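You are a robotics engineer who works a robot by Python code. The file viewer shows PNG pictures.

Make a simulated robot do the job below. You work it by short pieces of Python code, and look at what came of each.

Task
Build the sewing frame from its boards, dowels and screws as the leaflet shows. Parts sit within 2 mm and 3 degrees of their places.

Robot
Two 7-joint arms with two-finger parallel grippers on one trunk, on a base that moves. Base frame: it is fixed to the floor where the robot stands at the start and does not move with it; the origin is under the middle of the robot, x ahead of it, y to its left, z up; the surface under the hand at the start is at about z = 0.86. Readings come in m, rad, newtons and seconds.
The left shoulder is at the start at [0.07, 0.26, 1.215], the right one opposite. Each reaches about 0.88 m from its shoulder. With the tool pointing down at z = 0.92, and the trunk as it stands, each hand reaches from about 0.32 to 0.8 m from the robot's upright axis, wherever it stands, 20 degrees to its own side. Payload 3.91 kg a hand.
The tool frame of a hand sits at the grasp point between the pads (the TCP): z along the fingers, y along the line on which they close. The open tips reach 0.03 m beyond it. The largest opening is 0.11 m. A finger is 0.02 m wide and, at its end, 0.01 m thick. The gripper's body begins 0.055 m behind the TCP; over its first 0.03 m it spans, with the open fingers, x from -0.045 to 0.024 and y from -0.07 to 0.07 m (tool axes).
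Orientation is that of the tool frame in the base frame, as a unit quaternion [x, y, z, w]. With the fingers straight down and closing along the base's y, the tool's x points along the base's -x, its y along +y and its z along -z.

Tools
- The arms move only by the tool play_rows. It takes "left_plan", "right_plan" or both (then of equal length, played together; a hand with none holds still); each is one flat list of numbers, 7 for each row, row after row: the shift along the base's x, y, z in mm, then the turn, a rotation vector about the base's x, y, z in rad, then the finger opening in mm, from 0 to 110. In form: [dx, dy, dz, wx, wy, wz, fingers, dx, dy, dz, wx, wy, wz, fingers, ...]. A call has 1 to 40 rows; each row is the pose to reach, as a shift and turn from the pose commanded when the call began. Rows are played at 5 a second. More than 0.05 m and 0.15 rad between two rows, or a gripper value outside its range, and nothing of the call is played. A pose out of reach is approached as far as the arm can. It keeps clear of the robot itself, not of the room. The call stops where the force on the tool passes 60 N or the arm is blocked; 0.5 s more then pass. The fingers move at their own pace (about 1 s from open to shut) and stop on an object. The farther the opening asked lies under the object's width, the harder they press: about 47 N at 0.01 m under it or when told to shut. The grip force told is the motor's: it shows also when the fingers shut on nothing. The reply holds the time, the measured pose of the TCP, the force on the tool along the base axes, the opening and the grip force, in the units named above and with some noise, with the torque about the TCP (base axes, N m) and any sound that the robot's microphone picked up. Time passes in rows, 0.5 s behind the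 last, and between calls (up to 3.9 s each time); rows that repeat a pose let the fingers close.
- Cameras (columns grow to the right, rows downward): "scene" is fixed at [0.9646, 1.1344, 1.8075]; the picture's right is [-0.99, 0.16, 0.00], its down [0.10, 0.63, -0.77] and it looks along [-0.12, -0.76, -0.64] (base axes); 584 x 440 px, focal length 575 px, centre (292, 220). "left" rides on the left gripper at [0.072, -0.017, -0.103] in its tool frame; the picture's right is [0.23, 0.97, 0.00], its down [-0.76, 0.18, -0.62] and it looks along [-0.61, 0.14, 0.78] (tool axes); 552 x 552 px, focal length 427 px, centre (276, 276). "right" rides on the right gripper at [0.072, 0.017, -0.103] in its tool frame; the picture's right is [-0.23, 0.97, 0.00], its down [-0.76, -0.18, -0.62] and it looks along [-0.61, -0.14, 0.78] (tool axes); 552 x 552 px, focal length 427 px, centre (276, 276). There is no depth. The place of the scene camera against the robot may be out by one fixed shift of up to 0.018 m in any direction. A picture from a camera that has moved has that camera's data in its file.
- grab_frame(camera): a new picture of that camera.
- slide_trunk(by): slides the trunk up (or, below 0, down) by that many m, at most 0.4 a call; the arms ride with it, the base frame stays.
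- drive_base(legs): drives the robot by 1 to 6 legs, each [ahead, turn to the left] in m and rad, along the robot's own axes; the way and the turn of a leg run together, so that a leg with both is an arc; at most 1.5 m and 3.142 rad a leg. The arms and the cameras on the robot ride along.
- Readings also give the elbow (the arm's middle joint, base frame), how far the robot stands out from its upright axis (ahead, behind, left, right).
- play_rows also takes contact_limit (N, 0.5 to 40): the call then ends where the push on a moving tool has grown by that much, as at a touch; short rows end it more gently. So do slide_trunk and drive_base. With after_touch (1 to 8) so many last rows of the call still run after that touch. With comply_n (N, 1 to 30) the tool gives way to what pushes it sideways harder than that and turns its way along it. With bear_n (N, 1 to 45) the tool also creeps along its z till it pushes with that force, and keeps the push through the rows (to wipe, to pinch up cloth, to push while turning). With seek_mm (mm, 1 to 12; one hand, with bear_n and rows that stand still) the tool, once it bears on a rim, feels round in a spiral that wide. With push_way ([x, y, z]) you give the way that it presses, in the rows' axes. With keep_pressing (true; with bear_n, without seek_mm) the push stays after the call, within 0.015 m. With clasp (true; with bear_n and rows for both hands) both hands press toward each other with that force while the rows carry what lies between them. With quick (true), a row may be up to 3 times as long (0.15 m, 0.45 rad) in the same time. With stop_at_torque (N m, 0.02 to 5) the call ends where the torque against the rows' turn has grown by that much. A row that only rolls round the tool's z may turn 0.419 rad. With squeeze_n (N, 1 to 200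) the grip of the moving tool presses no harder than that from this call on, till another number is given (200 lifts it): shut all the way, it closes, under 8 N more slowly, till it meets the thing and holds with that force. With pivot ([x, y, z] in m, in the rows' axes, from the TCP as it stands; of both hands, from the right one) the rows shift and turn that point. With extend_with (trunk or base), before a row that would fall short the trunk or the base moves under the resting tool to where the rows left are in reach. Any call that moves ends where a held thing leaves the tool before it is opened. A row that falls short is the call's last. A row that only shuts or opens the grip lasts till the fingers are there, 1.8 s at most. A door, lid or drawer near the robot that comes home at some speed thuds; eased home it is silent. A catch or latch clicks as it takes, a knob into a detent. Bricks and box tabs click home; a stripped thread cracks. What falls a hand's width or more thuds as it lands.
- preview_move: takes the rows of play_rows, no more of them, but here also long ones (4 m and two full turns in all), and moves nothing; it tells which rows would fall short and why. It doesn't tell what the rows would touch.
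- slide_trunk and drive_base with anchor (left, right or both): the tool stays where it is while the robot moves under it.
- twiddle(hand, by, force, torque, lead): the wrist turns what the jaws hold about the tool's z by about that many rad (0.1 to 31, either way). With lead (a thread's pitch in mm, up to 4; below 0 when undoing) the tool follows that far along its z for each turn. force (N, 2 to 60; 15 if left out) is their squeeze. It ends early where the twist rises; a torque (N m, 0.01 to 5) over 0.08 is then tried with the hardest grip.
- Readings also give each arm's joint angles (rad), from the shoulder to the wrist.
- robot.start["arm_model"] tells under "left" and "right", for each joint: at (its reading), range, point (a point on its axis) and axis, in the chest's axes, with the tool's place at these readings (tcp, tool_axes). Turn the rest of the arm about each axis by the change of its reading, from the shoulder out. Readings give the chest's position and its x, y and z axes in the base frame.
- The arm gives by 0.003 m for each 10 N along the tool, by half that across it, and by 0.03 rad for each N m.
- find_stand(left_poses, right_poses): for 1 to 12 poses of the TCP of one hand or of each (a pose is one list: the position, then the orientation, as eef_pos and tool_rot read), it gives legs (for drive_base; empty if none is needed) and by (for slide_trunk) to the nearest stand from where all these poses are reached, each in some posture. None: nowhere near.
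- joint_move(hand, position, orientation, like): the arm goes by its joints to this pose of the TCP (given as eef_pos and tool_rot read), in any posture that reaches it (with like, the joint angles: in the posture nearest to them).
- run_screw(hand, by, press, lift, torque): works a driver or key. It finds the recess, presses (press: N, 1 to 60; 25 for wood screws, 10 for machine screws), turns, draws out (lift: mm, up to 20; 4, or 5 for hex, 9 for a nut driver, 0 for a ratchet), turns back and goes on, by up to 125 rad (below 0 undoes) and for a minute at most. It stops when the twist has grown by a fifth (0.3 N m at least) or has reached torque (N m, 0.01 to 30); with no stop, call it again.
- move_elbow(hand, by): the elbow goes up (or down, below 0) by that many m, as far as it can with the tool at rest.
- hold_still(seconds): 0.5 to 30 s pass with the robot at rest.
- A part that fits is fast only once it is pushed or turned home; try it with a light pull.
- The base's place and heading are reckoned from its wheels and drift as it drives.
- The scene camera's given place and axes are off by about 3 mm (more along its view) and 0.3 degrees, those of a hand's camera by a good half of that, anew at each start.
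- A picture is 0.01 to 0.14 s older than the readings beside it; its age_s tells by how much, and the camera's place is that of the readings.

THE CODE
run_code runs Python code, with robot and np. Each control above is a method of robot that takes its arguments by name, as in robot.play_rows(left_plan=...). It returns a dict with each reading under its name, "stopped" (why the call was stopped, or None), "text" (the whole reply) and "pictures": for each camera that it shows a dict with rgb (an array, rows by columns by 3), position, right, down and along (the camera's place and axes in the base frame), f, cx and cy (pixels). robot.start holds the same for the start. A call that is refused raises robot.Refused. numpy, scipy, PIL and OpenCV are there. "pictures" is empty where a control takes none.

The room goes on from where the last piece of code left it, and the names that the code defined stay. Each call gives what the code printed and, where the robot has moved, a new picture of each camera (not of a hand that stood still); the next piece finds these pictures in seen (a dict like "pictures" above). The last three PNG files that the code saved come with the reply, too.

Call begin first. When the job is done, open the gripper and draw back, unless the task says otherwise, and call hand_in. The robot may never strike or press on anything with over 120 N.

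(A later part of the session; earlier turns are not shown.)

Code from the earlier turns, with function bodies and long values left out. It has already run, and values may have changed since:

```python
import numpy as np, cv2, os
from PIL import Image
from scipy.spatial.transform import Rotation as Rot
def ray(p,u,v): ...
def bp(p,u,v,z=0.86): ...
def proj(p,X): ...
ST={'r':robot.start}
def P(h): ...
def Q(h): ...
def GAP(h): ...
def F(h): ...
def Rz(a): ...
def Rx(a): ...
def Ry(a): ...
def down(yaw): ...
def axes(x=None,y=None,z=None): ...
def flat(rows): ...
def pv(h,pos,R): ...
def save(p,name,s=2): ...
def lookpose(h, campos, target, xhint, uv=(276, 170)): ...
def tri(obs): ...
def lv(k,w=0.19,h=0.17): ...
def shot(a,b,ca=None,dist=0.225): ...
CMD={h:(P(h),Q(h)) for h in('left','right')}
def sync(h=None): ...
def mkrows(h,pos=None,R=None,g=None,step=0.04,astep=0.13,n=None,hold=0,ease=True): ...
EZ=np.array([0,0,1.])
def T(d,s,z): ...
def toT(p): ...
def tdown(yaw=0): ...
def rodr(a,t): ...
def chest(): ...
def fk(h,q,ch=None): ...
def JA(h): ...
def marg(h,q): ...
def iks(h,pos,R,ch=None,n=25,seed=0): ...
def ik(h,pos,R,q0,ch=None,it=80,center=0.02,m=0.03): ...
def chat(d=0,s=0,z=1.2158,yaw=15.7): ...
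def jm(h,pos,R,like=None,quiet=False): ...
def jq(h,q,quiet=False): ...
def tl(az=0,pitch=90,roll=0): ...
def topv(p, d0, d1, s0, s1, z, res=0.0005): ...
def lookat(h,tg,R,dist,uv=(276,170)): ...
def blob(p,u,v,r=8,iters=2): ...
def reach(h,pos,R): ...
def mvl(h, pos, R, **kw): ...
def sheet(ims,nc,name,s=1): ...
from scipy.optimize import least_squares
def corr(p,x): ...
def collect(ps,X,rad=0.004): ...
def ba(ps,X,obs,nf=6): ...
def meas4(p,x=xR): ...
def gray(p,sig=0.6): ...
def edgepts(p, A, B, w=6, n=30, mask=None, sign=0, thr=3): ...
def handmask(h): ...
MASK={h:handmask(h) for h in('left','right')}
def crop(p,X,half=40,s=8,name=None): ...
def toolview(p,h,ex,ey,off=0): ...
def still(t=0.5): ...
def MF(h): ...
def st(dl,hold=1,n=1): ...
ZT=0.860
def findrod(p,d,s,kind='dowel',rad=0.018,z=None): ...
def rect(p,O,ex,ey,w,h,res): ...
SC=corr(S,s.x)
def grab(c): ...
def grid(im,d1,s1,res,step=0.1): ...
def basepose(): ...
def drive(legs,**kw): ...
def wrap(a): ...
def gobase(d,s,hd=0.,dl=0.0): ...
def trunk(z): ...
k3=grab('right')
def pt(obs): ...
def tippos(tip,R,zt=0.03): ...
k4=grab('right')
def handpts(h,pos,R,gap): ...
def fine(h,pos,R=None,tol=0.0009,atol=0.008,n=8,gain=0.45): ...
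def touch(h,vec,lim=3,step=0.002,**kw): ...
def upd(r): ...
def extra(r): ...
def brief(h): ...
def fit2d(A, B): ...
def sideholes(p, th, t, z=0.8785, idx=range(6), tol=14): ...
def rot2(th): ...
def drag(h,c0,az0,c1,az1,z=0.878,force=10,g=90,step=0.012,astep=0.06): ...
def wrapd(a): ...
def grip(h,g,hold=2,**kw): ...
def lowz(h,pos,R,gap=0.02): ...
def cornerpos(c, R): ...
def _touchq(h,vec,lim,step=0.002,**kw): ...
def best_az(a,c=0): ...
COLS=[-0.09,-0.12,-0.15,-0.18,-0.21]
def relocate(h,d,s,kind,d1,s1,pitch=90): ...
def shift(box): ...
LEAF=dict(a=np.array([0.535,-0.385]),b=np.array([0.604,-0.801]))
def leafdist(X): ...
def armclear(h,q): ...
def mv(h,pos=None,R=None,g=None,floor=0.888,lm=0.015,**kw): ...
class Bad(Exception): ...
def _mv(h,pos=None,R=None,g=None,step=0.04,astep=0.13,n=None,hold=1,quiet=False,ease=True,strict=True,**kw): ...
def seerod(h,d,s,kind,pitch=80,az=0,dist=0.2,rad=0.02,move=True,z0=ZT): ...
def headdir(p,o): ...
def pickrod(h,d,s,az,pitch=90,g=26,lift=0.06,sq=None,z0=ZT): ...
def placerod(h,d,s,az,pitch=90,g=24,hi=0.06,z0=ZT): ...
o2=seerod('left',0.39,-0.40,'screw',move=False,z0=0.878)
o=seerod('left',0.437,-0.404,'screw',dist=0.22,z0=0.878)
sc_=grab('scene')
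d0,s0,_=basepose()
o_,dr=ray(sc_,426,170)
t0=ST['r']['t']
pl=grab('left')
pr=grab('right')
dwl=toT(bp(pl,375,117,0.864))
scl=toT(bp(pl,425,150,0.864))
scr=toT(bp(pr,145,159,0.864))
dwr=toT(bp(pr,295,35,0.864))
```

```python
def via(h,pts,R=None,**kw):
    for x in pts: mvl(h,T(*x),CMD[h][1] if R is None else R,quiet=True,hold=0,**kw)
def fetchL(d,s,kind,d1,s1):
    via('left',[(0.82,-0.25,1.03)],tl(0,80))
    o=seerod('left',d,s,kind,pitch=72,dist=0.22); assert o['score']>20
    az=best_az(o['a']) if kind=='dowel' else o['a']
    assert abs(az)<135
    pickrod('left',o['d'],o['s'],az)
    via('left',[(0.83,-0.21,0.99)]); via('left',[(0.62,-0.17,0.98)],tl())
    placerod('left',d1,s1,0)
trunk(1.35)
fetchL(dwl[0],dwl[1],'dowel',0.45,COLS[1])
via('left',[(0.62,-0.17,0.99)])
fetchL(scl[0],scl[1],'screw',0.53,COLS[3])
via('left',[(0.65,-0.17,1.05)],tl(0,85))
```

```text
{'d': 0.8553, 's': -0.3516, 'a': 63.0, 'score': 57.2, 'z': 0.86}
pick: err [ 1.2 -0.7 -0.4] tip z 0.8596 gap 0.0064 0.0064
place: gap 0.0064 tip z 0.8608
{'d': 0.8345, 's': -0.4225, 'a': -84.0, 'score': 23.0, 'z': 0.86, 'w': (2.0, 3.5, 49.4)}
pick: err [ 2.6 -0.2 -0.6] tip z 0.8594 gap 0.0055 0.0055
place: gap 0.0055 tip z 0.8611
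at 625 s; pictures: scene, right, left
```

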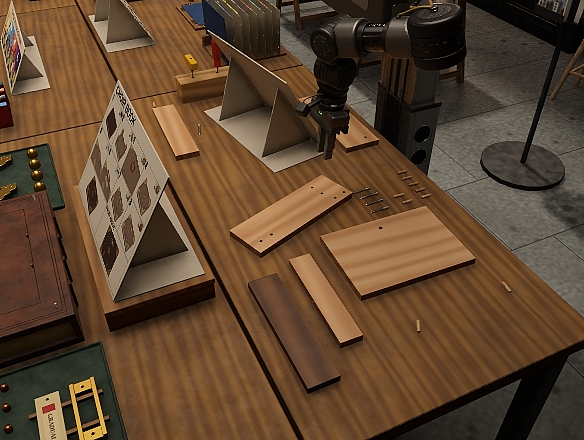

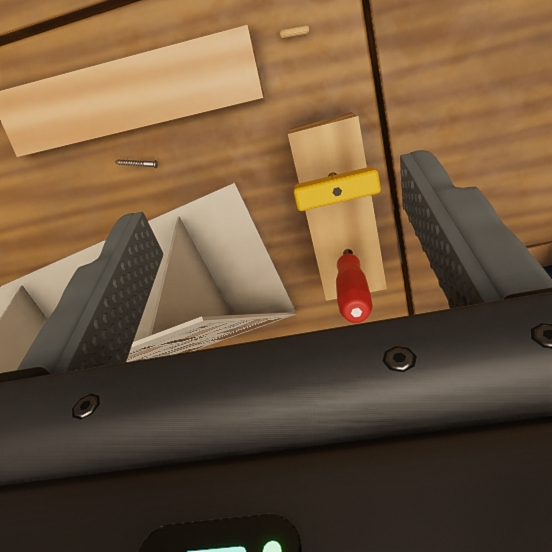

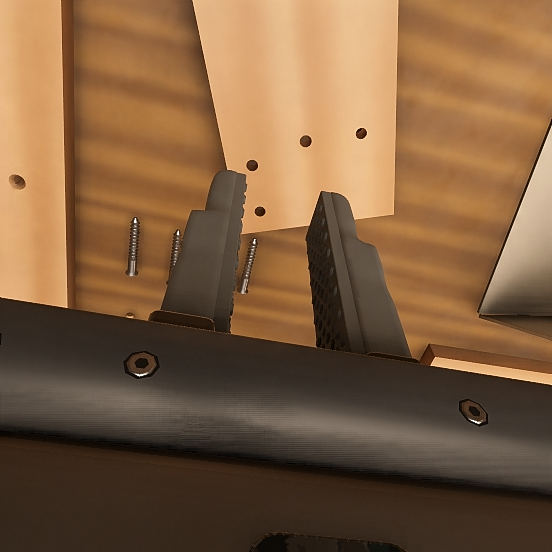

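```python
for h,d,s,az in[('right',0.845,-0.55,90),('left',0.845,-0.55,-90),('left',0.845,-0.55,90),('left',0.838,-0.655,90)]:
    R=tl(az); q,e=ik(h,cornerpos(T(d,s,ZT),R),R,JA(h)); print(h,q.round(2),round(e,4),round(marg(h,q),2),round(armclear(h,q),3))
mv('right',T(0.86,-0.87,1.2),tl(0,75),quiet=True)
o=seerod('right',dwr[0],dwr[1],'dowel',pitch=72,dist=0.30)
mvl('right',T(0.925,-0.87,1.08),tl(80,90),g=26,quiet=True); print(toT(ST['r']['right_elbow']),armclear('right',JA('right')))
```

```text
right [ 1.32 -0.26 -2.11  0.66 -1.08  0.21 -2.11] 0.0 0.14 0.021
left [ 1.32 -0.24 -2.1   0.67 -1.09  0.19 -2.11] 0.0 0.16 0.034
left [ 1.29 -0.24 -1.97  0.61 -1.15  0.1   0.93] 0.0 0.16 0.031
left [ 0.9  -0.37 -0.44  0.45 -0.81 -1.35 -0.19] 0.0456 0.03 -0.053
{'d': 0.9278, 's': -0.867, 'a': 86.0, 'score': 47.2, 'z': 0.86}
[ 0.6939 -0.9207  1.4116] 0.16478718703561185
at 631 s; pictures: scene, right
```

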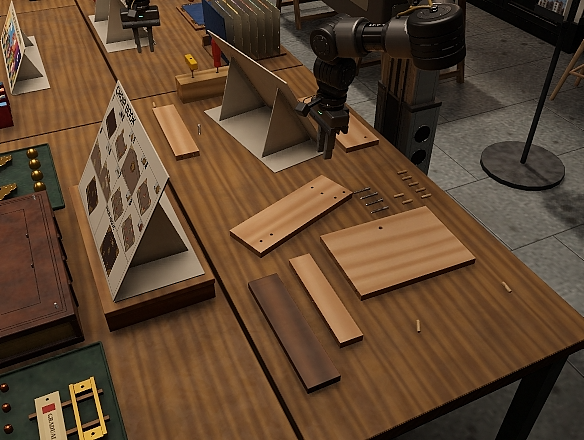

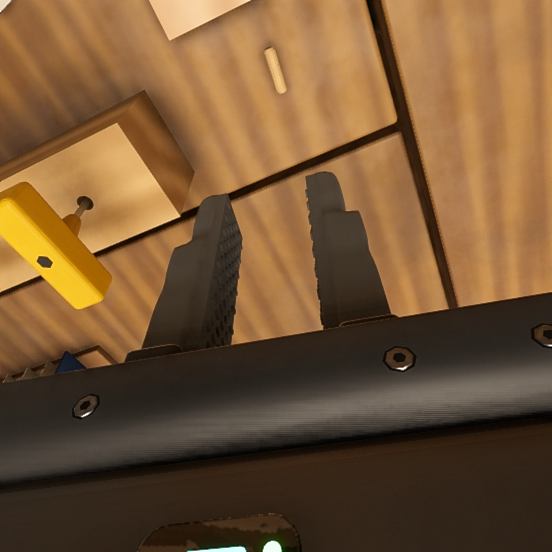

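```python
pickrod('right',o['d'],o['s'],o['a'])
def back_with_right():
    mv('right',np.r_[CMD['right'][0][:2],1.08]+T(-0.01,0,0),quiet=True)
    mvl('right',T(0.86,-0.80,1.24),tl(30,85),quiet=True)
    mvl('left',T(0.72,-0.1,1.2),tl(0,80),quiet=True)
    drive([[0.02-basepose()[0],0]])
back_with_right()
via('right',[(0.43,-0.5,1.1)],tl(0))
placerod('right',0.43,-0.45,0,z0=0.878)
via('right',[(0.45,-0.62,1.1),(0.58,-0.82,1.24)],tl(0,85))
o=seerod('left',0.43,-0.45,'dowel',dist=0.24,z0=0.878,pitch=85); Image.fromarray(o['vis']).save('a.png')
```

```text
pick: err [ 1.2 -1.   0.1] tip z 0.8601 gap 0.0062 0.0062
place: gap 0.0062 tip z 0.8786
{'d': 0.4192, 's': -0.438, 'a': 2.0, 'score': 12.0, 'z': 0.878}
at 666 s; pictures: scene, right, left, a.png
```

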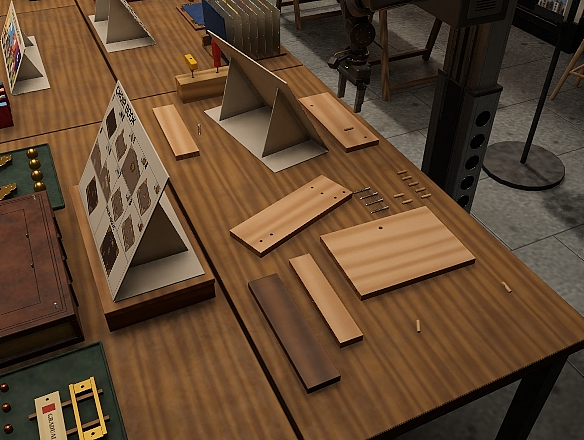

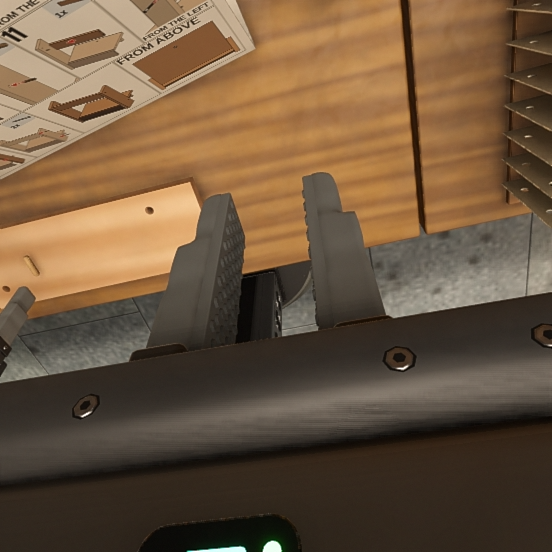

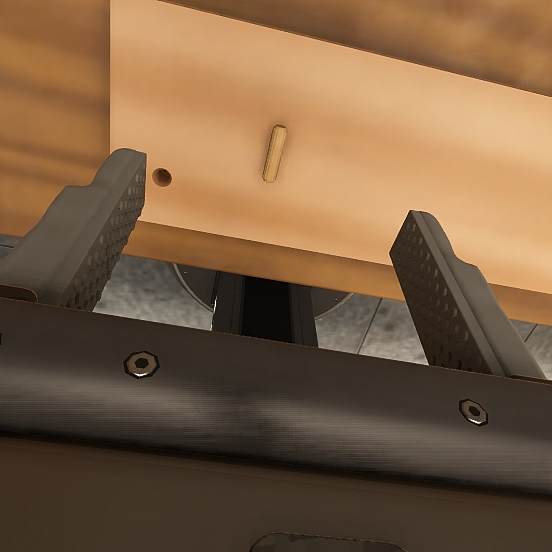

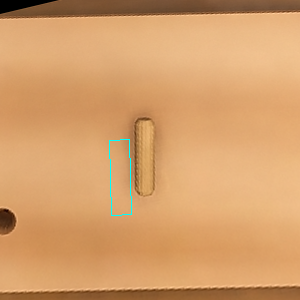

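```python
pickrod('left',0.4272,-0.448,0,z0=0.878); placerod('left',0.45,COLS[2],0,hi=0.07)
via('left',[(0.5,-0.1,1.2)],tl(0,80))
drive([[0.28-basepose()[0],0]],contact_limit=8); print(basepose())
mvl('right',T(0.87,-0.70,1.22),tl(0,75),g=90,hold=3,quiet=True)
o=seerod('right',scr[0],scr[1],'screw',move=False); Image.fromarray(o['vis']).save('a.png')
R=tl(o['a']); pos=cornerpos(T(o['d'],o['s'],ZT),R)
mvl('right',pos+T(0.01,0,0.26),R,g=24,quiet=True); print(toT(ST['r']['right_elbow']),JA('right'))
q,e=ik('right',pos,R,JA('right'),center=0); print(q,e,armclear('right',q))
```

```text
pick: err [ 1.8  0.6 -0.5] tip z 0.8774 gap 0.0062 0.0062
place: gap 0.0062 tip z 0.8597
(np.float64(0.27640845974415956), np.float64(-0.5473156432826138), np.float64(0.0029833074368902923))
{'d': 0.8356, 's': -0.657, 'a': 72.0, 'score': 27.4, 'z': 0.86, 'w': (3.8, 2.9, 49.0)}
[ 0.6948 -0.8311  1.5078] [ 2.035  0.127 -2.21   1.56  -0.997  0.468 -1.407]
[ 1.523   0.0285 -2.3817  1.2724 -0.7706  0.1685 -1.4892] 3.481992177106246e-08 0.0317825761853156
at 697 s; pictures: scene, right, left, a.png
```

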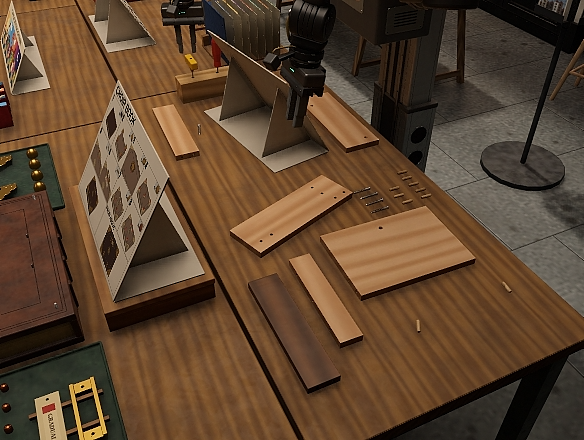

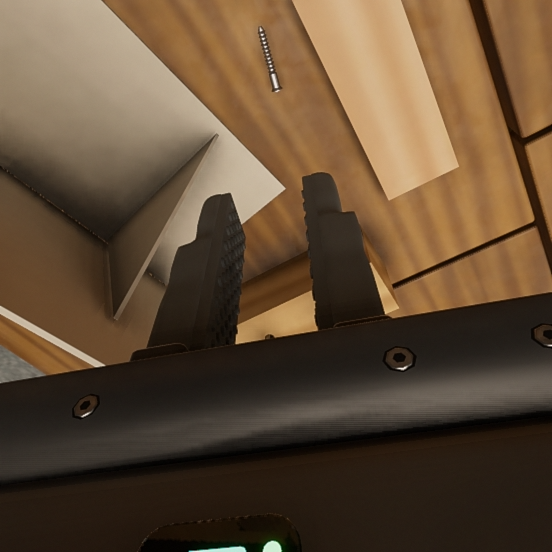

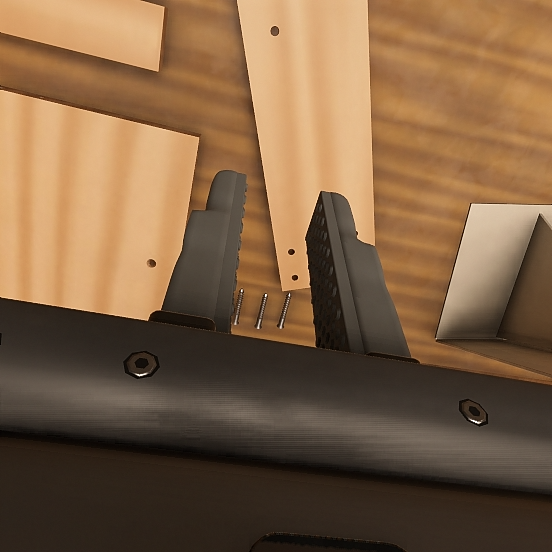

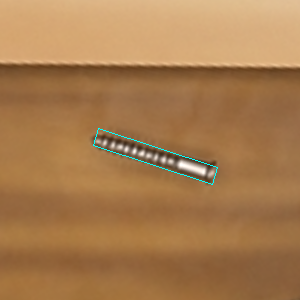

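```python
for dz in(0.15,0.08):
    mv('right',pos+T(0.004,0,dz),quiet=True); print(round(armclear('right',JA('right')),3))
pickrod('right',o['d'],o['s'],o['a'],g=24); print(round(armclear('right',JA('right')),3))
mv('right',pos+T(0.015,0,0.3),quiet=True)
def back_with_right():
    mvl('right',T(0.86,-0.78,1.24),tl(30,85),quiet=True)
    drive([[0.02-basepose()[0],0]])
back_with_right()
via('right',[(0.43,-0.5,1.1)],tl(0))
placerod('right',0.425,-0.45,0,z0=0.878)
via('right',[(0.45,-0.62,1.1),(0.58,-0.80,1.24)],tl(0,85))
o=seerod('left',0.425,-0.45,'screw',dist=0.24,z0=0.878,pitch=85)
assert abs(o['d']-0.425)<0.008 and abs(o['s']+0.45)<0.008 and abs(o['a'])<10
pickrod('left',o['d'],o['s'],o['a'],z0=0.878); placerod('left',0.53,COLS[4],0,hi=0.07)
via('left',[(0.5,-0.1,1.2)],tl(0,80))
drive([[0.28-basepose()[0],0]],contact_limit=8); print(basepose())
mvl('right',T(0.90,-0.69,1.24),tl(0,68),g=110,hold=3,quiet=True); pr=grab('right')
```

```text
0.07
0.06
pick: err [-0.6 -1.9 -0.1] tip z 0.8599 gap 0.0057 0.0057
0.052
place: gap 0.0057 tip z 0.8782
{'d': 0.4254, 's': -0.448, 'a': 0.0, 'score': 17.4, 'z': 0.878, 'w': (3.2, 1.8, 52.0)}
pick: err [ 1.5 -0.8 -0.2] tip z 0.8778 gap 0.0051 0.0051
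place: gap 0.0051 tip z 0.8598
(np.float64(0.2778170854972173), np.float64(-0.5522821081710252), np.float64(-1.6692563109710346e-05))
at 759 s; pictures: scene, right, left
```

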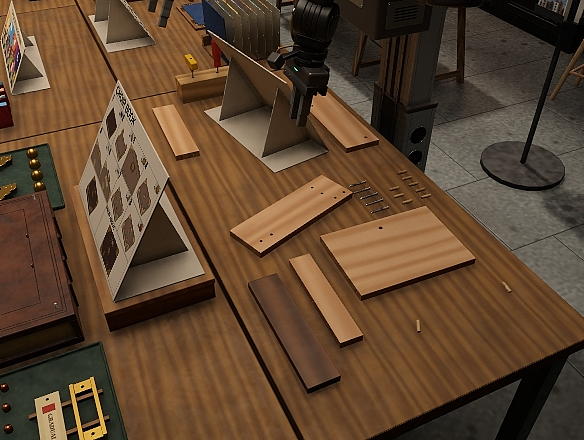

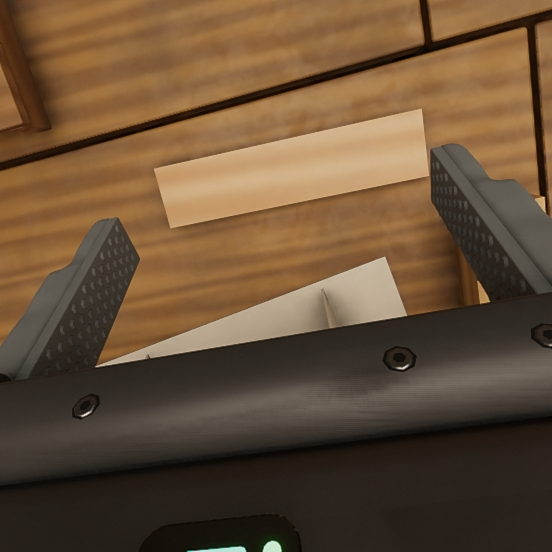

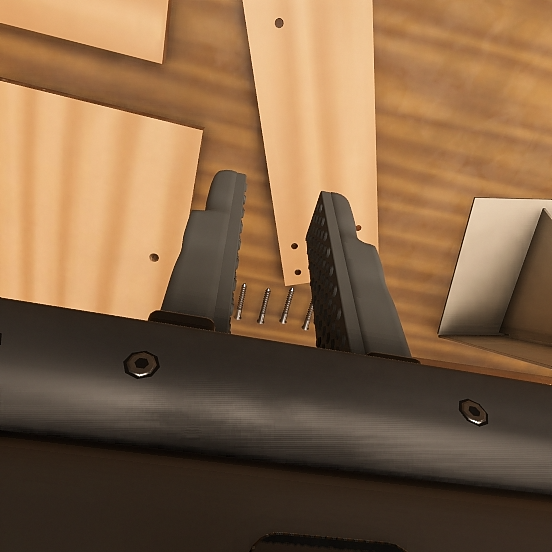

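```python
def boxedges(c,R,dims,cam,minang=0.0):
    M=R.as_matrix(); hd=np.array(dims)/2; out=[]
    for k in range(3):
        i,j=[a for a in range(3) if a!=k]
        for si in(-1,1):
            for sj in(-1,1):
                m=c+si*hd[i]*M[:,i]+sj*hd[j]*M[:,j]; v=cam-m; v=v/np.linalg.norm(v)
                if max(si*M[:,i]@v,sj*M[:,j]@v)>minang:
                    l=np.zeros(3); l[i]=si; l[j]=sj; a=l.copy(); b=l.copy(); a[k]=-1; b[k]=1; out.append((a,b))
    return out
def fitbox(ps,c,R,dims,free='xyc',sel=None,ws=(12,6,3,2.5),masks=None,name=None,thr=4,verbose=True,prior=None):
    # free: x,y,z shifts (base), a,b,c turns (base), L,W,H sizes
    ps=ps if isinstance(ps,list) else [ps]; idx=['xyzabcLWH'.index(f) for f in free]; dims=np.array(dims,float); c=np.array(c,float)
    def unp(z):
        v=np.zeros(9); v[idx]=z; return c+v[:3],Rot.from_rotvec(v[3:6])*R,dims+v[6:]
    z=np.zeros(len(idx)); sc=np.array([0.001]*3+[0.01]*3+[0.001]*3)[idx]
    for w in ws:
        c1,R1,d1=unp(z); data=[]
        for ip,p in enumerate(ps):
            mk=masks[ip] if masks is not None else MASK.get(p['cam'])
            for a,b in boxedges(c1,R1,d1,p['position']):
                if sel is not None and not sel(a,b): continue
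                A,B=c1+R1.apply(a*d1/2),c1+R1.apply(b*d1/2)
                if min((A-p['position'])@p['along'],(B-p['position'])@p['along'])<0.03: continue
                L=np.linalg.norm(proj(p,A)-proj(p,B))
                if L<8: continue
                E=edgepts(p,A,B,w,n=int(np.clip(L/8,4,40)),mask=mk,thr=thr)
                if len(E): data.append((p,a,b,E))
        def res(z):
            c1,R1,d1=unp(z); out=[]
            for p,a,b,E in data:
                A,B=proj(p,c1+R1.apply(a*d1/2)),proj(p,c1+R1.apply(b*d1/2)); t=(B-A)/np.linalg.norm(B-A)
                out.append((E[:,:2]-A)@[-t[1],t[0]])
            return np.concatenate(out+[z/sc*(0.02 if prior is None else prior)])
        s=least_squares(res,z,loss='cauchy',f_scale=max(0.4,w/5),x_scale=sc); z=s.x
    c1,R1,d1=unp(z); r=s.fun[:-len(z)]
    if verbose: print('box c',toT(c1),'x',toT(R1.apply([1,0,0])),'dims',(d1*1000).round(1),'n',len(r),'med %.2f'%np.median(np.abs(r)),'inl %.2f'%np.mean(np.abs(r)<1))
    if name: sheet([drawbox(p,c1,R1,d1) for p in ps],min(2,len(ps)),name)
    return c1,R1,d1
def drawbox(p,c,R,dims,s=2,im=None,col=(0,255,255)):
    if im is None: im=cv2.resize(p['rgb'],None,fx=s,fy=s,interpolation=cv2.INTER_CUBIC)[:400*s].copy()
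    for a,b in boxedges(c,R,dims,p['position']):
        X=c+R.apply((a+np.linspace(0,1,25)[:,None]*(b-a))*np.array(dims)/2); X=X[(X-p['position'])@p['along']>0.02]
        for u,v in proj(p,X)*s-0.5:
            if abs(u)<3000 and abs(v)<3000: cv2.circle(im,(int(round(u)),int(round(v))),1,col,-1)
    return im
def flatR(az): return Rz(15.7+az)
top=lambda a,b:a[2]>0 and b[2]>0
cs=np.array([bp(pr,*u,0.878) for u in[(154,169),(422,109),(429,176),(171,228)]])
cB,RB,dB=fitbox(pr,np.r_[cs.mean(0)[:2],0.869],flatR(89),[0.3,0.068,0.018],'xycLW',top)
```

```text
box c [ 0.9069 -0.6734  0.869 ] x [0.013  0.9999 0.    ] dims [300.5  70.5  18. ] n 77 med 0.02 inl 1.00
at 759 s; pictures: none, as the robot has not moved
```

```python
def azof(v): v=toT(v); return float(np.degrees(np.arctan2(v[1],v[0])))
def pickboard(h,c,az,width,ztip=ZT+0.004,lift=0.04,g=None,pitch=90):
    R=tl(az,pitch); pos=cornerpos(np.r_[c[:2],ztip],R); g=min(110,width+22) if g is None else g
    assert reach(h,pos,R)
    mvl(h,pos+EZ*0.05,R,g=g,quiet=True); mv(h,pos+EZ*0.022,quiet=True,floor=ztip)
    r=_touchq(h,[0,0,-0.022],4)
    if r['stopped']: _mv(h,P(h)+EZ*0.03); raise Bad('touched')
    fine(h,pos,R,tol=0.0015,n=3); grip(h,0,hold=4); gp=(P(h),Q(h))
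    _mv(h,CMD[h][0]+EZ*lift,step=0.015,hold=3,quiet=True); print('board: gap',GAP(h),'weight',MF(h).round(1),'torque',toT(ST['r'][h+'_wrist_torque']).round(2))
    return gp
def setdown(h,dz,lim=3.5):
    r=_touchq(h,[0,0,-dz],lim)
    if not r['stopped']: raise Bad('no touch')
ax=RB.apply([1,0,0]); gpt=cB-ax*0.05; az=azof(ax)
mvl('right',np.r_[gpt[:2],1.15],tl(az),g=92,quiet=True)
pickboard('right',gpt,az,70); print(round(armclear('right',JA('right')),3))
mv('right',np.r_[gpt[:2],1.22],quiet=True)
mv('right',T(0.86,-0.74,1.25),tl(90),quiet=True)
drive([[0.02-basepose()[0],0]])
via('right',[(0.42,-0.6,1.24),(0.42,-0.56,0.93)],tl(90))
setdown('right',0.03); print(P('right')); grip('right',92)
via('right',[(0.42,-0.56,1.05)]); via('right',[(0.50,-0.87,1.15)],tl(0,75),g=110)
mvl('left',T(0.47,-0.40,1.15),tl(0,85),g=110,hold=3,quiet=True)
```

```text
board: gap 0.0696 weight [-0.3  0.2 -2.2] torque [-0.09  0.01  0.01]
0.077
[ 0.5544 -0.4264  0.9128]
at 794 s; pictures: scene, right, left
```

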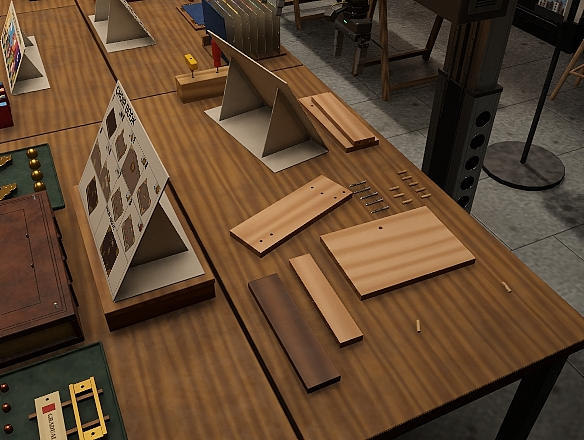

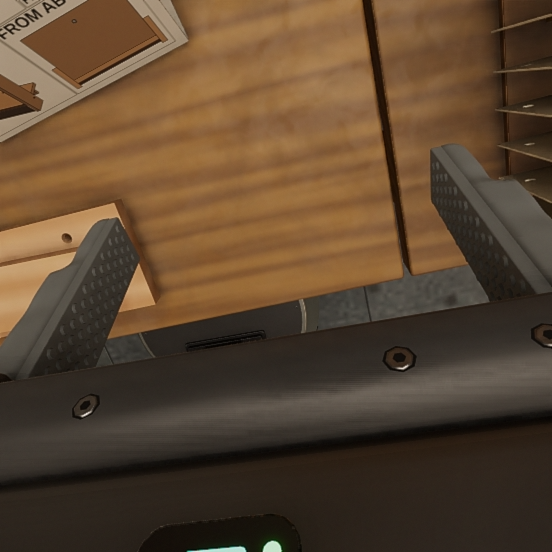

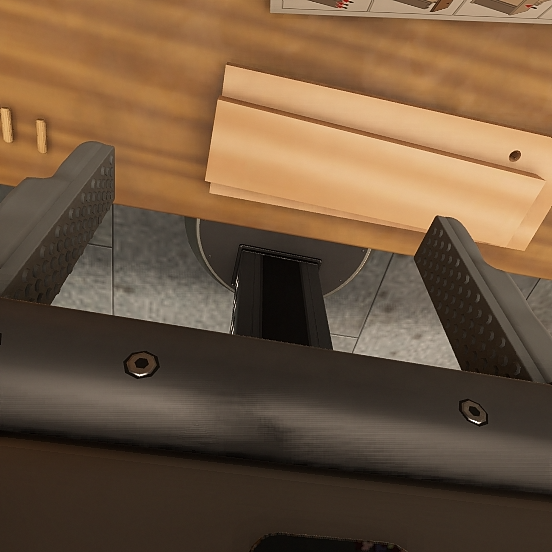

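```python
mvl('left',T(0.52,-0.25,1.2),tl(0,75),quiet=True)
mv('right',T(0.60,-0.885,1.15),tl(0,50),hold=3,quiet=True); pr=grab('right')
cK,RK,dK=fitbox(pr,T(0.745,-0.884,0.895),flatR(0),[0.195,0.07,0.07],'xycLW',top,name='a.png')
```

```text
box c [ 0.7448 -0.8827  0.895 ] x [0.9998 0.0184 0.    ] dims [195.1  70.4  70. ] n 58 med 0.05 inl 0.95
at 798 s; pictures: scene, right, left, a.png
```

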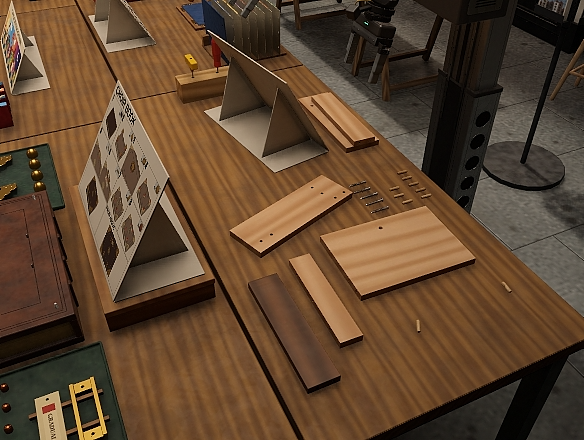

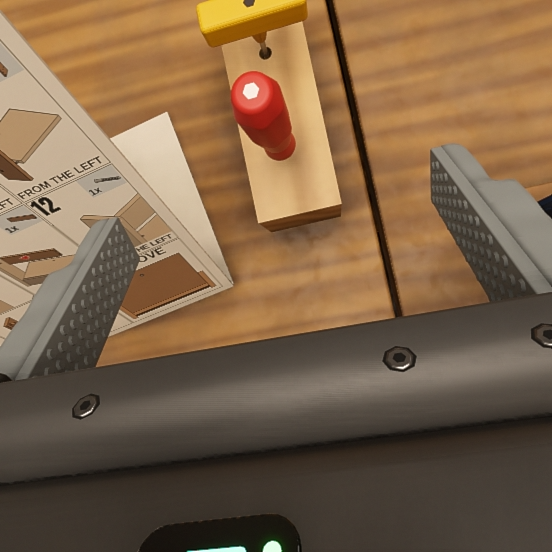

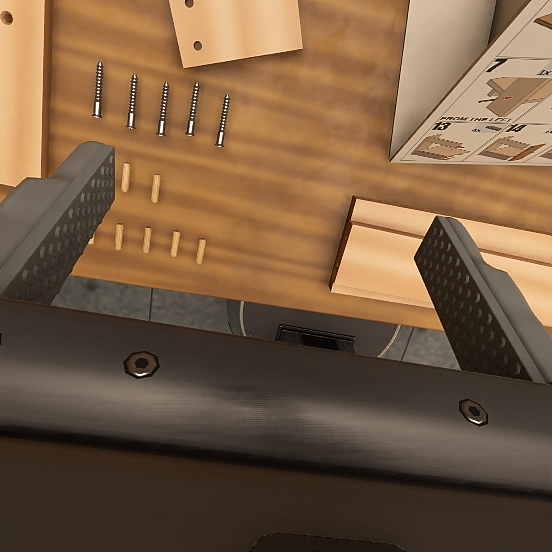

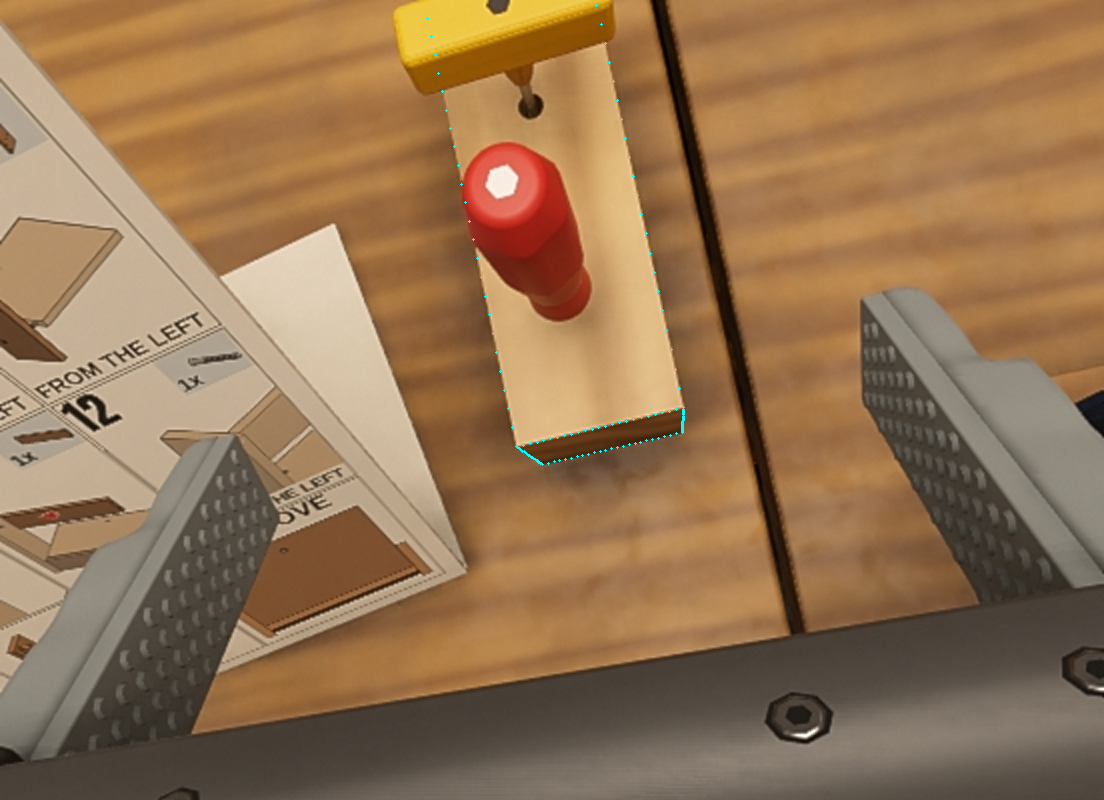

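```python
print(pt([(k3,418,51),(k4,530,148)]),pt([(k3,418,51),(SC,607/3,6/3)]))
RACK=(np.array([0.33,-1.3,0.86]),np.array([0.66,-0.99,1.08]))
def rackclear(h,q,ch=None):
    p,R_,pts,_=fk(h,q,ch); out=[]
    for A,B,r in[(pts[2],pts[3],0.065),(pts[3],pts[4],0.06),(pts[4],pts[5],0.05)]:
        Y=toT(A+np.linspace(0,1,12)[:,None]*(B-A)); out.append(np.linalg.norm(np.maximum(0,np.maximum(RACK[0]-Y,Y-RACK[1])),axis=1).min()-r)
    return round(min(out),3)
Rk=tl(1,40); posk=T(0.668,-0.884,0.903)
for dd in(0.02,-0.05,-0.1):
    for zc in(1.3,1.38):
        ch=chat(dd,basepose()[1],zc); q,e=ik('right',posk,Rk,JA('right'),ch,center=0.002); print(dd,zc,q.round(2),round(e,4),rackclear('right',q,ch),toT(fk('right',q,ch)[2][3]))
```

```text
(array([ 0.6094, -1.0396,  0.8691]), [1.24, 1.24]) (array([ 0.6561, -0.9947,  1.1302]), [52.16, 52.16])
0.02 1.3 [ 1.32  0.81 -2.03  1.63 -0.13 -0.72 -1.18] 0.0 -0.021 [ 0.3582 -1.0662  1.2181]
0.02 1.38 [ 1.18  0.7  -2.11  1.41  0.07 -0.64 -1.23] 0.0 -0.011 [ 0.3667 -1.035   1.2496]
-0.05 1.3 [ 1.33  0.68 -2.    1.34 -0.19 -0.54 -1.15] 0.0 -0.007 [ 0.3198 -1.0264  1.2135]
-0.05 1.38 [ 1.18  0.57 -2.06  1.1  -0.03 -0.45 -1.16] 0.0 0.006 [ 0.3235 -0.9904  1.2405]
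-0.1 1.3 [ 1.32  0.56 -1.98  1.08 -0.22 -0.38 -1.15] 0.0 0.006 [ 0.2916 -0.988   1.2049]
-0.1 1.38 [ 1.16  0.42 -2.03  0.77 -0.08 -0.25 -1.15] 0.0 0.022 [ 0.2908 -0.9412  1.2252]
at 798 s; pictures: none, as the robot has not moved
```

```python
RACK[1][1]=-1.035
drive([[-0.07,0]]); trunk(1.38)
mv('right',posk+T(-0.07,0,0.08),Rk,g=96,hold=3,quiet=True); print(rackclear('right',JA('right')))
pr=grab('right'); cK,RK,dK=fitbox(pr,cK,RK,dK,'xyc',None)
ax=RK.apply([1,0,0]); Rk=tl(azof(ax),40); posk=np.r_[(cK-ax*(0.0975-0.018))[:2],0.903]
mv('right',posk+T(-0.05,0,0.02),Rk,quiet=True,floor=0.87,lm=0.008); print(rackclear('right',JA('right')),leafdist(handpts('right',posk,Rk,0.096)).min())
r=_touchq('right',posk-CMD['right'][0],4,step=0.004); assert not r['stopped']
grip('right',0,hold=4); brief('right'); KGRIP=(Q('right').inv().apply(cK-P('right')),Q('right').inv()*RK)
_mv('right',CMD['right'][0]+EZ*0.03,step=0.01,hold=4); print(MF('right'),ST['r']['right_wrist_torque'])
```

```text
0.072
box c [ 0.7461 -0.8834  0.895 ] x [0.9999 0.0163 0.    ] dims [195.1  70.4  70. ] n 82 med 0.13 inl 1.00
0.041 0.028499308353979104
right t 808.5 dsz [ 0.6661 -0.8855  0.9039] z [ 0.76  0.02 -0.64] F [ 1.1  1.4 -0.5] gap 0.0699 gf 47.5 marg 0.45 
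right t 811.3 dsz [ 0.6665 -0.8848  0.9351] z [ 0.76  0.02 -0.65] F [ 0.1  0.7 -8.7] gap 0.0699 gf 47.3 marg 0.47 
[-0.2  -0.14 -7.56] [-0.14, 0.57, -0.03]
at 811 s; pictures: scene, right, left
```

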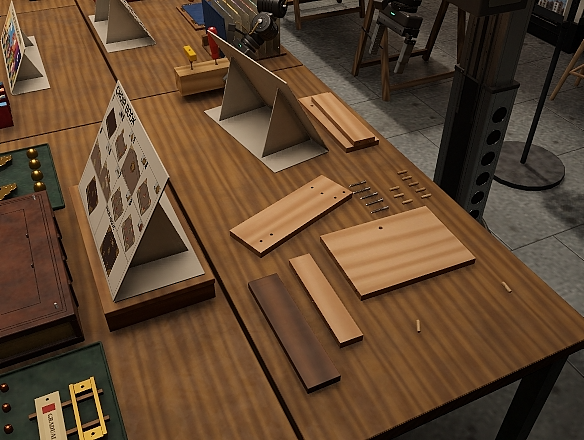

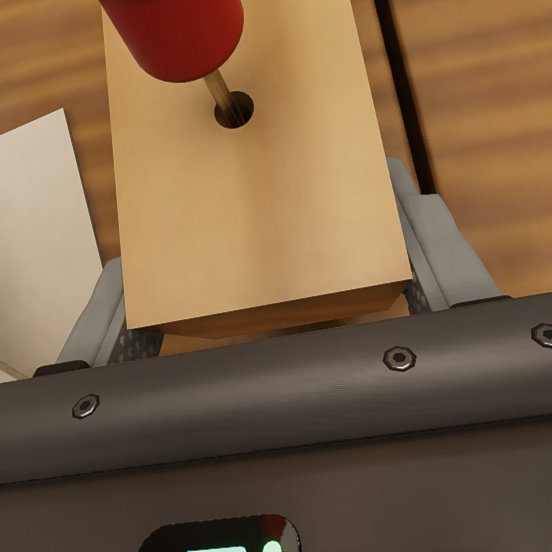

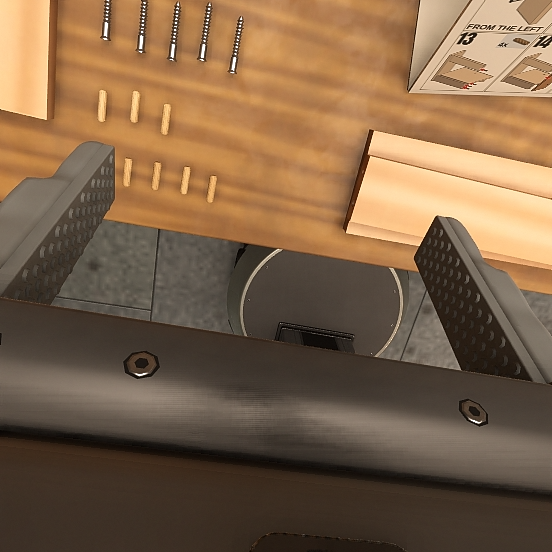

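```python
def held(h,G): return P(h)+Q(h).apply(G[0]),Q(h)*G[1]
def slip(h,G,dims,free='xyzabc',**kw):
    p=grab(h); c,R=held(h,G); c1,R1,_=fitbox(p,c,R,dims,free,verbose=False,**kw); print('slip mm',(toT(c1-c)*1000).round(1),'deg',np.degrees(toT((R1*R.inv()).as_rotvec())).round(1)); return c1,R1
slip('right',KGRIP,dK,sel=top)
mv('right',T(0.665,-0.89,1.24),step=0.025,quiet=True); mv('right',T(0.56,-0.85,1.25),step=0.025,quiet=True)
slip('right',KGRIP,dK,sel=top)
mvl('left',T(0.50,0.0,1.32),tl(65,-5),hold=2)
```

```text
slip mm [-0.1 -1.7 -1.3] deg [ 0.   0.5 -0.1]
slip mm [ 0.4 -1.1  1. ] deg [-0.1  0.4  0. ]
left t 819.8 dsz [ 0.4743 -0.1188  1.2694] z [ 0.63  0.56 -0.54] F [ 0.3 -0.2  0. ] gap 0.11 gf 0.1 marg 0.00 
>> left hand out of reach, approached as far as the arm can: row 9 (row 9: joint 3, 5 at its end (1 is at the shoulder); short by 0.013 m and 0.105 rad)
Traceback (most recent call last):
  File "code63", line 8, in <module>
    mvl('left',T(0.50,0.0,1.32),tl(65,-5),hold=2)
    ~~~^^^^^^^^^^^^^^^^^^^^^^^^^^^^^^^^^^^^^^^^^^
  File "code20", line 8, in mvl
    for i in range(1,k+1): r=mv(h,p0+(np.array(pos)-p0)*i/k,Rot.from_rotvec(w*i/k)*R0,**kw)
                             ~~^^^^^^^^^^^^^^^^^^^^^^^^^^^^^^^^^^^^^^^^^^^^^^^^^^^^^^^^^^^^
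  File "code46", line 37, in mv
    return _mv(h,pos,R,g,**kw)
  File "code49", line 16, in _mv
    if strict and (short or (bad and not soft)): raise Bad('off by %s %.3f'%(toT(P(h)-tp),ea))
                                                 ^^^^^^^^^^^^^^^^^^^^^^^^^^^^^^^^^^^^^^^^^^^^^
Bad: off by [-0.0257 -0.1188 -0.0506] 0.840
at 820 s; pictures: scene, right, left
```

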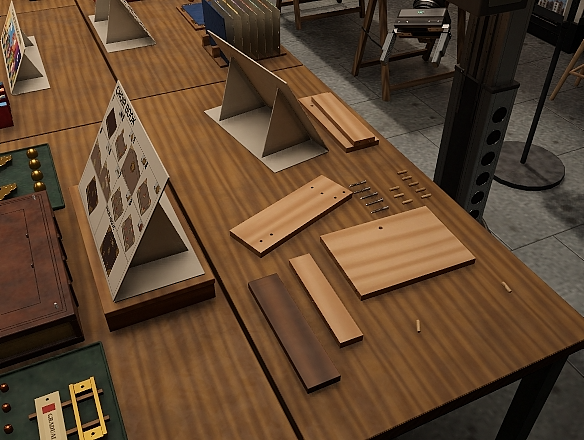

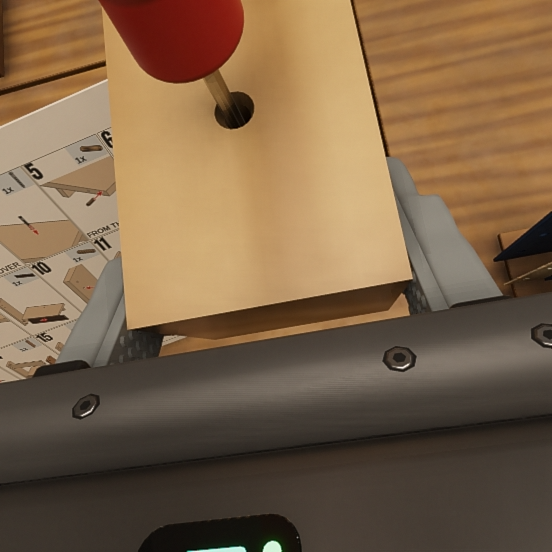

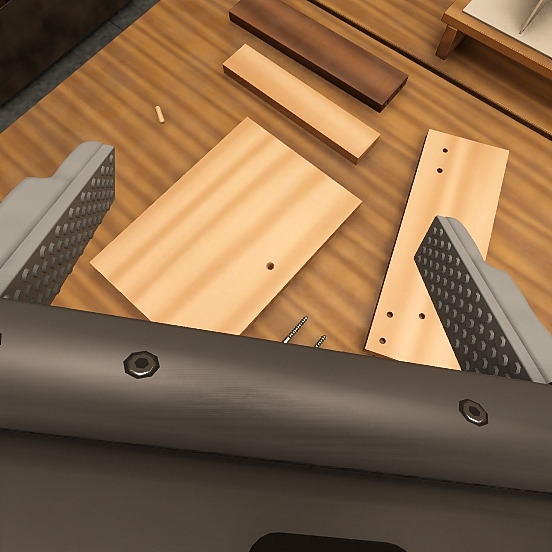

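```python
pl=grab('left'); print(toT(bp(pl,0,106,0)),toT(bp(pl,132,2,0)))
print(reach('left',T(0.36,0.22,1.3),tl(70,0)))
mv('left',T(0.42,0.08,1.29),tl(45,35),quiet=True); mv('left',T(0.36,0.22,1.3),tl(75,0),hold=2); pl=grab('left')
```

```text
[0.6092 1.5011 0.    ] [1.3403 1.5034 0.    ]
False
left t 822.7 dsz [0.4185 0.0889 1.2912] z [ 0.58  0.61 -0.54] F [ 0.6 -0.3 -0.7] gap 0.11 gf 0.0 marg 0.00 
>> left hand out of reach, approached as far as the arm can: row 2 (row 2: joint 3, 5 at its end (1 is at the shoulder); short by 0.013 m and 0.07 rad)
Traceback (most recent call last):
  File "code64", line 4, in <module>
    mv('left',T(0.42,0.08,1.29),tl(45,35),quiet=True); mv('left',T(0.36,0.22,1.3),tl(75,0),hold=2); pl=grab('left')
                                                       ~~^^^^^^^^^^^^^^^^^^^^^^^^^^^^^^^^^^^^^^^^^
  File "code46", line 37, in mv
    return _mv(h,pos,R,g,**kw)
  File "code49", line 16, in _mv
    if strict and (short or (bad and not soft)): raise Bad('off by %s %.3f'%(toT(P(h)-tp),ea))
                                                 ^^^^^^^^^^^^^^^^^^^^^^^^^^^^^^^^^^^^^^^^^^^^^
Bad: off by [ 0.0585 -0.1311 -0.0088] 0.754
at 823 s; pictures: scene, left
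```

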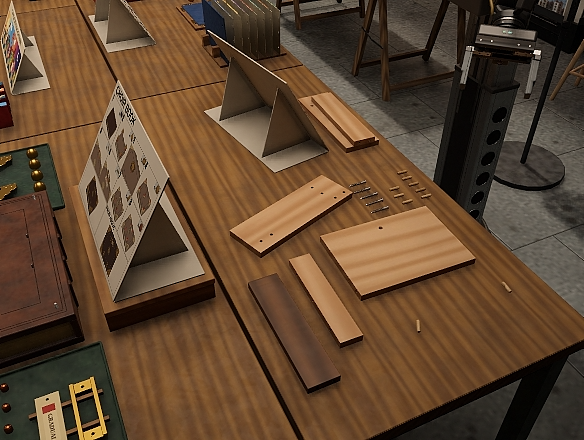

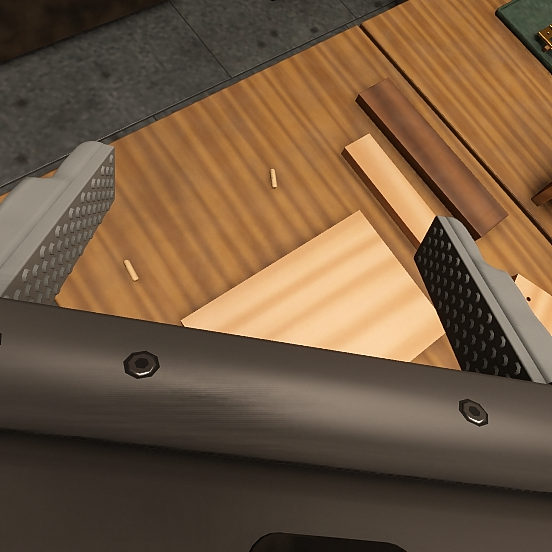

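```python
_mv_chk=mv
def can(h,pos,R):
    r=robot.preview_move(**{h+'_plan':flat(mkrows(h,pos,R,ease=False)[:40])}); return r['text'].startswith('every row'),r['text']
def mv(h,pos=None,R=None,g=None,pre=True,**kw):
    if pre and (pos is not None or R is not None):
        ok,t=can(h,pos,R)
        if not ok: raise Bad('preview: '+t)
    return _mv_chk(h,pos,R,g,**kw)
mv('left',T(0.44,-0.28,1.25),tl(0,70),quiet=True)
gobase(-0.10,0.02)
slip('right',KGRIP,dK,sel=top)
mv('left',T(0.50,0.02,1.18),tl(-35,65),hold=3,quiet=True); pl=grab('left')
```

```text
base [-0.0951  0.0189  0.001 ]
slip mm [-1.6 -1.2 -1.5] deg [-0.1  1.1  0.2]
at 843 s; pictures: scene, right, left
```

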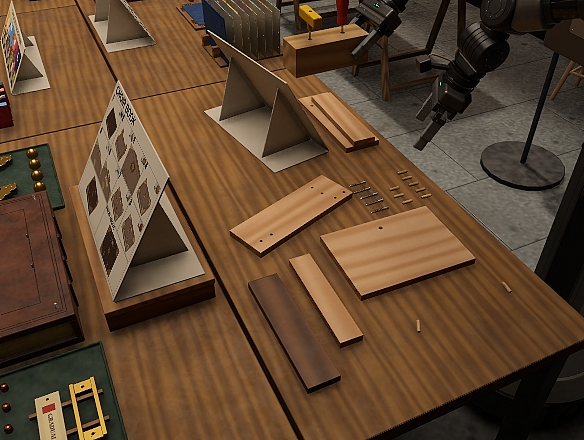

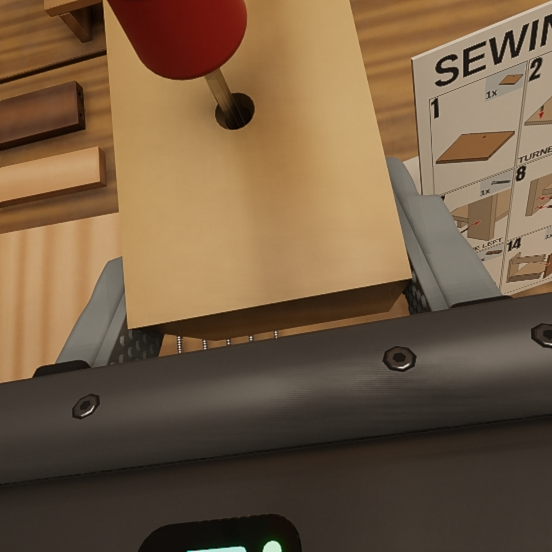

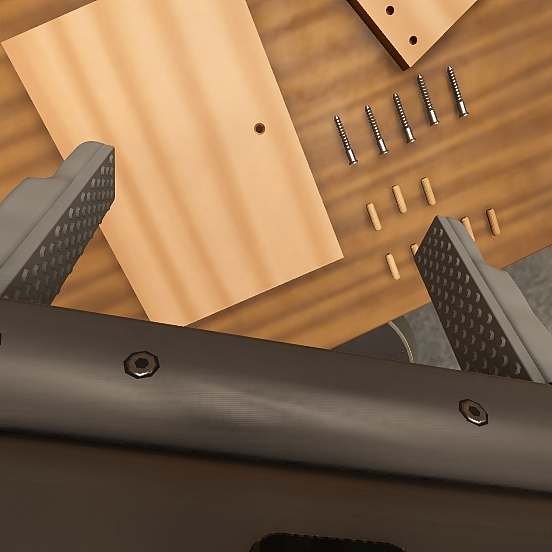

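```python
A=np.array([(0.45,-0.09),(0.45,-0.12),(0.45,-0.15),(0.39,-0.09),(0.39,-0.21),(0.53,-0.09),(0.53,-0.21)])
B=np.array([toT(bp(pl,*u,0.864))[:2] for u in[(374,216),(399,198),(428,191),(392,265),(492,222),(344,139),(456,92)]]); print(B-A)
SH=np.median(B-A,0); print(SH)
E=edgepts(pl,bp(pl,335,347,ZT),bp(pl,425,305,ZT),5,mask=MASK['left']); E2=edgepts(pl,bp(pl,500,272,ZT),bp(pl,545,251,ZT),5,n=6)
ee=toT(np.array([bp(pl,u,v,ZT) for u,v in np.r_[E[::8,:2],E2[::3,:2]]])); print(ee)
LEAF['a']=LEAF['a']+SH; LEAF['b']=LEAF['b']+SH; EDGE=float(np.median(ee[:,0]))
```

```text
[[-0.0225 -0.0038]
 [-0.0156 -0.0049]
 [-0.0213 -0.0063]
 [-0.0208 -0.0041]
 [-0.0217 -0.0025]
 [-0.0175 -0.0017]
 [-0.0198 -0.0035]]
[-0.0208 -0.0038]
[[ 0.3052 -0.0125  0.86  ]
 [ 0.3061 -0.0398  0.86  ]
 [ 0.3069 -0.0672  0.86  ]
 [ 0.308  -0.0945  0.86  ]
 [ 0.3116 -0.2106  0.86  ]
 [ 0.3129 -0.24    0.86  ]]
at 843 s; pictures: none, as the robot has not moved
```

```python
EDGE=0.305
def objpose_to_tcp(G,c,R):
    Rt=R*G[1].inv(); return np.array(c)-Rt.apply(G[0]),Rt
mv('left',T(0.45,0.22,1.15),tl(0,75),quiet=True)
cT=T(0.437,-0.298,0.895); pos,R=objpose_to_tcp(KGRIP,cT,flatR(2)*Ry(-0.8))
mv('right',pos+EZ*0.30,R,step=0.025,quiet=True)
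mv('right',pos+EZ*0.06,R,step=0.025,hold=2); print(JA('right'))
```

```text
Traceback (most recent call last):
  File "code67", line 7, in <module>
    mv('right',pos+EZ*0.30,R,step=0.025,quiet=True)
    ~~^^^^^^^^^^^^^^^^^^^^^^^^^^^^^^^^^^^^^^^^^^^^^
  File "code65", line 8, in mv
    if not ok: raise Bad('preview: '+t)
               ^^^^^^^^^^^^^^^^^^^^^^^^
Bad: preview: right hand would fall short: row 4, 5 (row 4: joint 3, 4 at its end (1 is at the shoulder); short by 0.008 m and 0.0 rad; the last pose is in reach with the trunk moved by -0.2 m; with extend_with the robot looks for a place from which the rows are in reach)
at 845 s; pictures: scene, left
```

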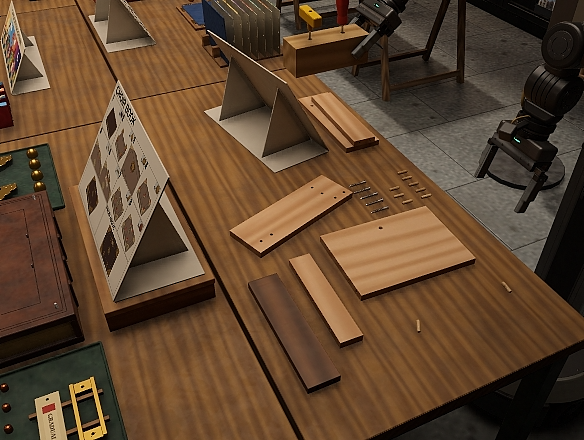

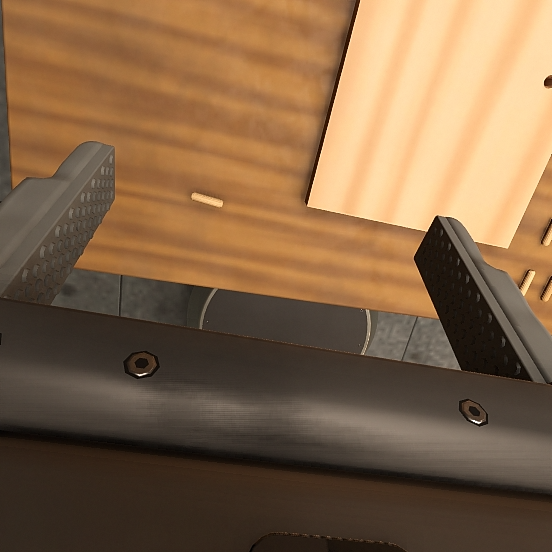

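```python
mv('right',pos+T(0.03,0.01,0.14),R,step=0.025,quiet=True)
mv('right',pos+EZ*0.012,R,step=0.02,hold=2,floor=0.87)
r=_touchq('right',[0,0,-0.02],9,step=0.0015); brief('right'); print(toT(P('right')-pos))
grip('right',84)
mv('right',CMD['right'][0]+T(-0.07,0,0.03),quiet=True,floor=0.87)
mv('right',T(0.36,-0.30,1.10),tl(0,70),g=110,hold=2)
```

```text
right t 852.0 dsz [ 0.3556 -0.3029  0.9156] z [ 0.77  0.03 -0.64] F [ 0.3  0.4 -8. ] gap 0.0699 gf 47.2 marg 0.52 
right t 854.6 dsz [ 0.3548 -0.3038  0.9059] z [ 0.78  0.02 -0.63] F [-0.9 -1.9 -3.1] gap 0.0699 gf 47.3 marg 0.56 STOP
[-0.0021 -0.0023  0.0031]
right t 860.4 dsz [ 0.3575 -0.3003  1.0998] z [ 0.34 -0.   -0.94] F [ 0.2 -0.4  0.2] gap 0.11 gf 0.0 marg 0.20
at 860 s; pictures: scene, right
```

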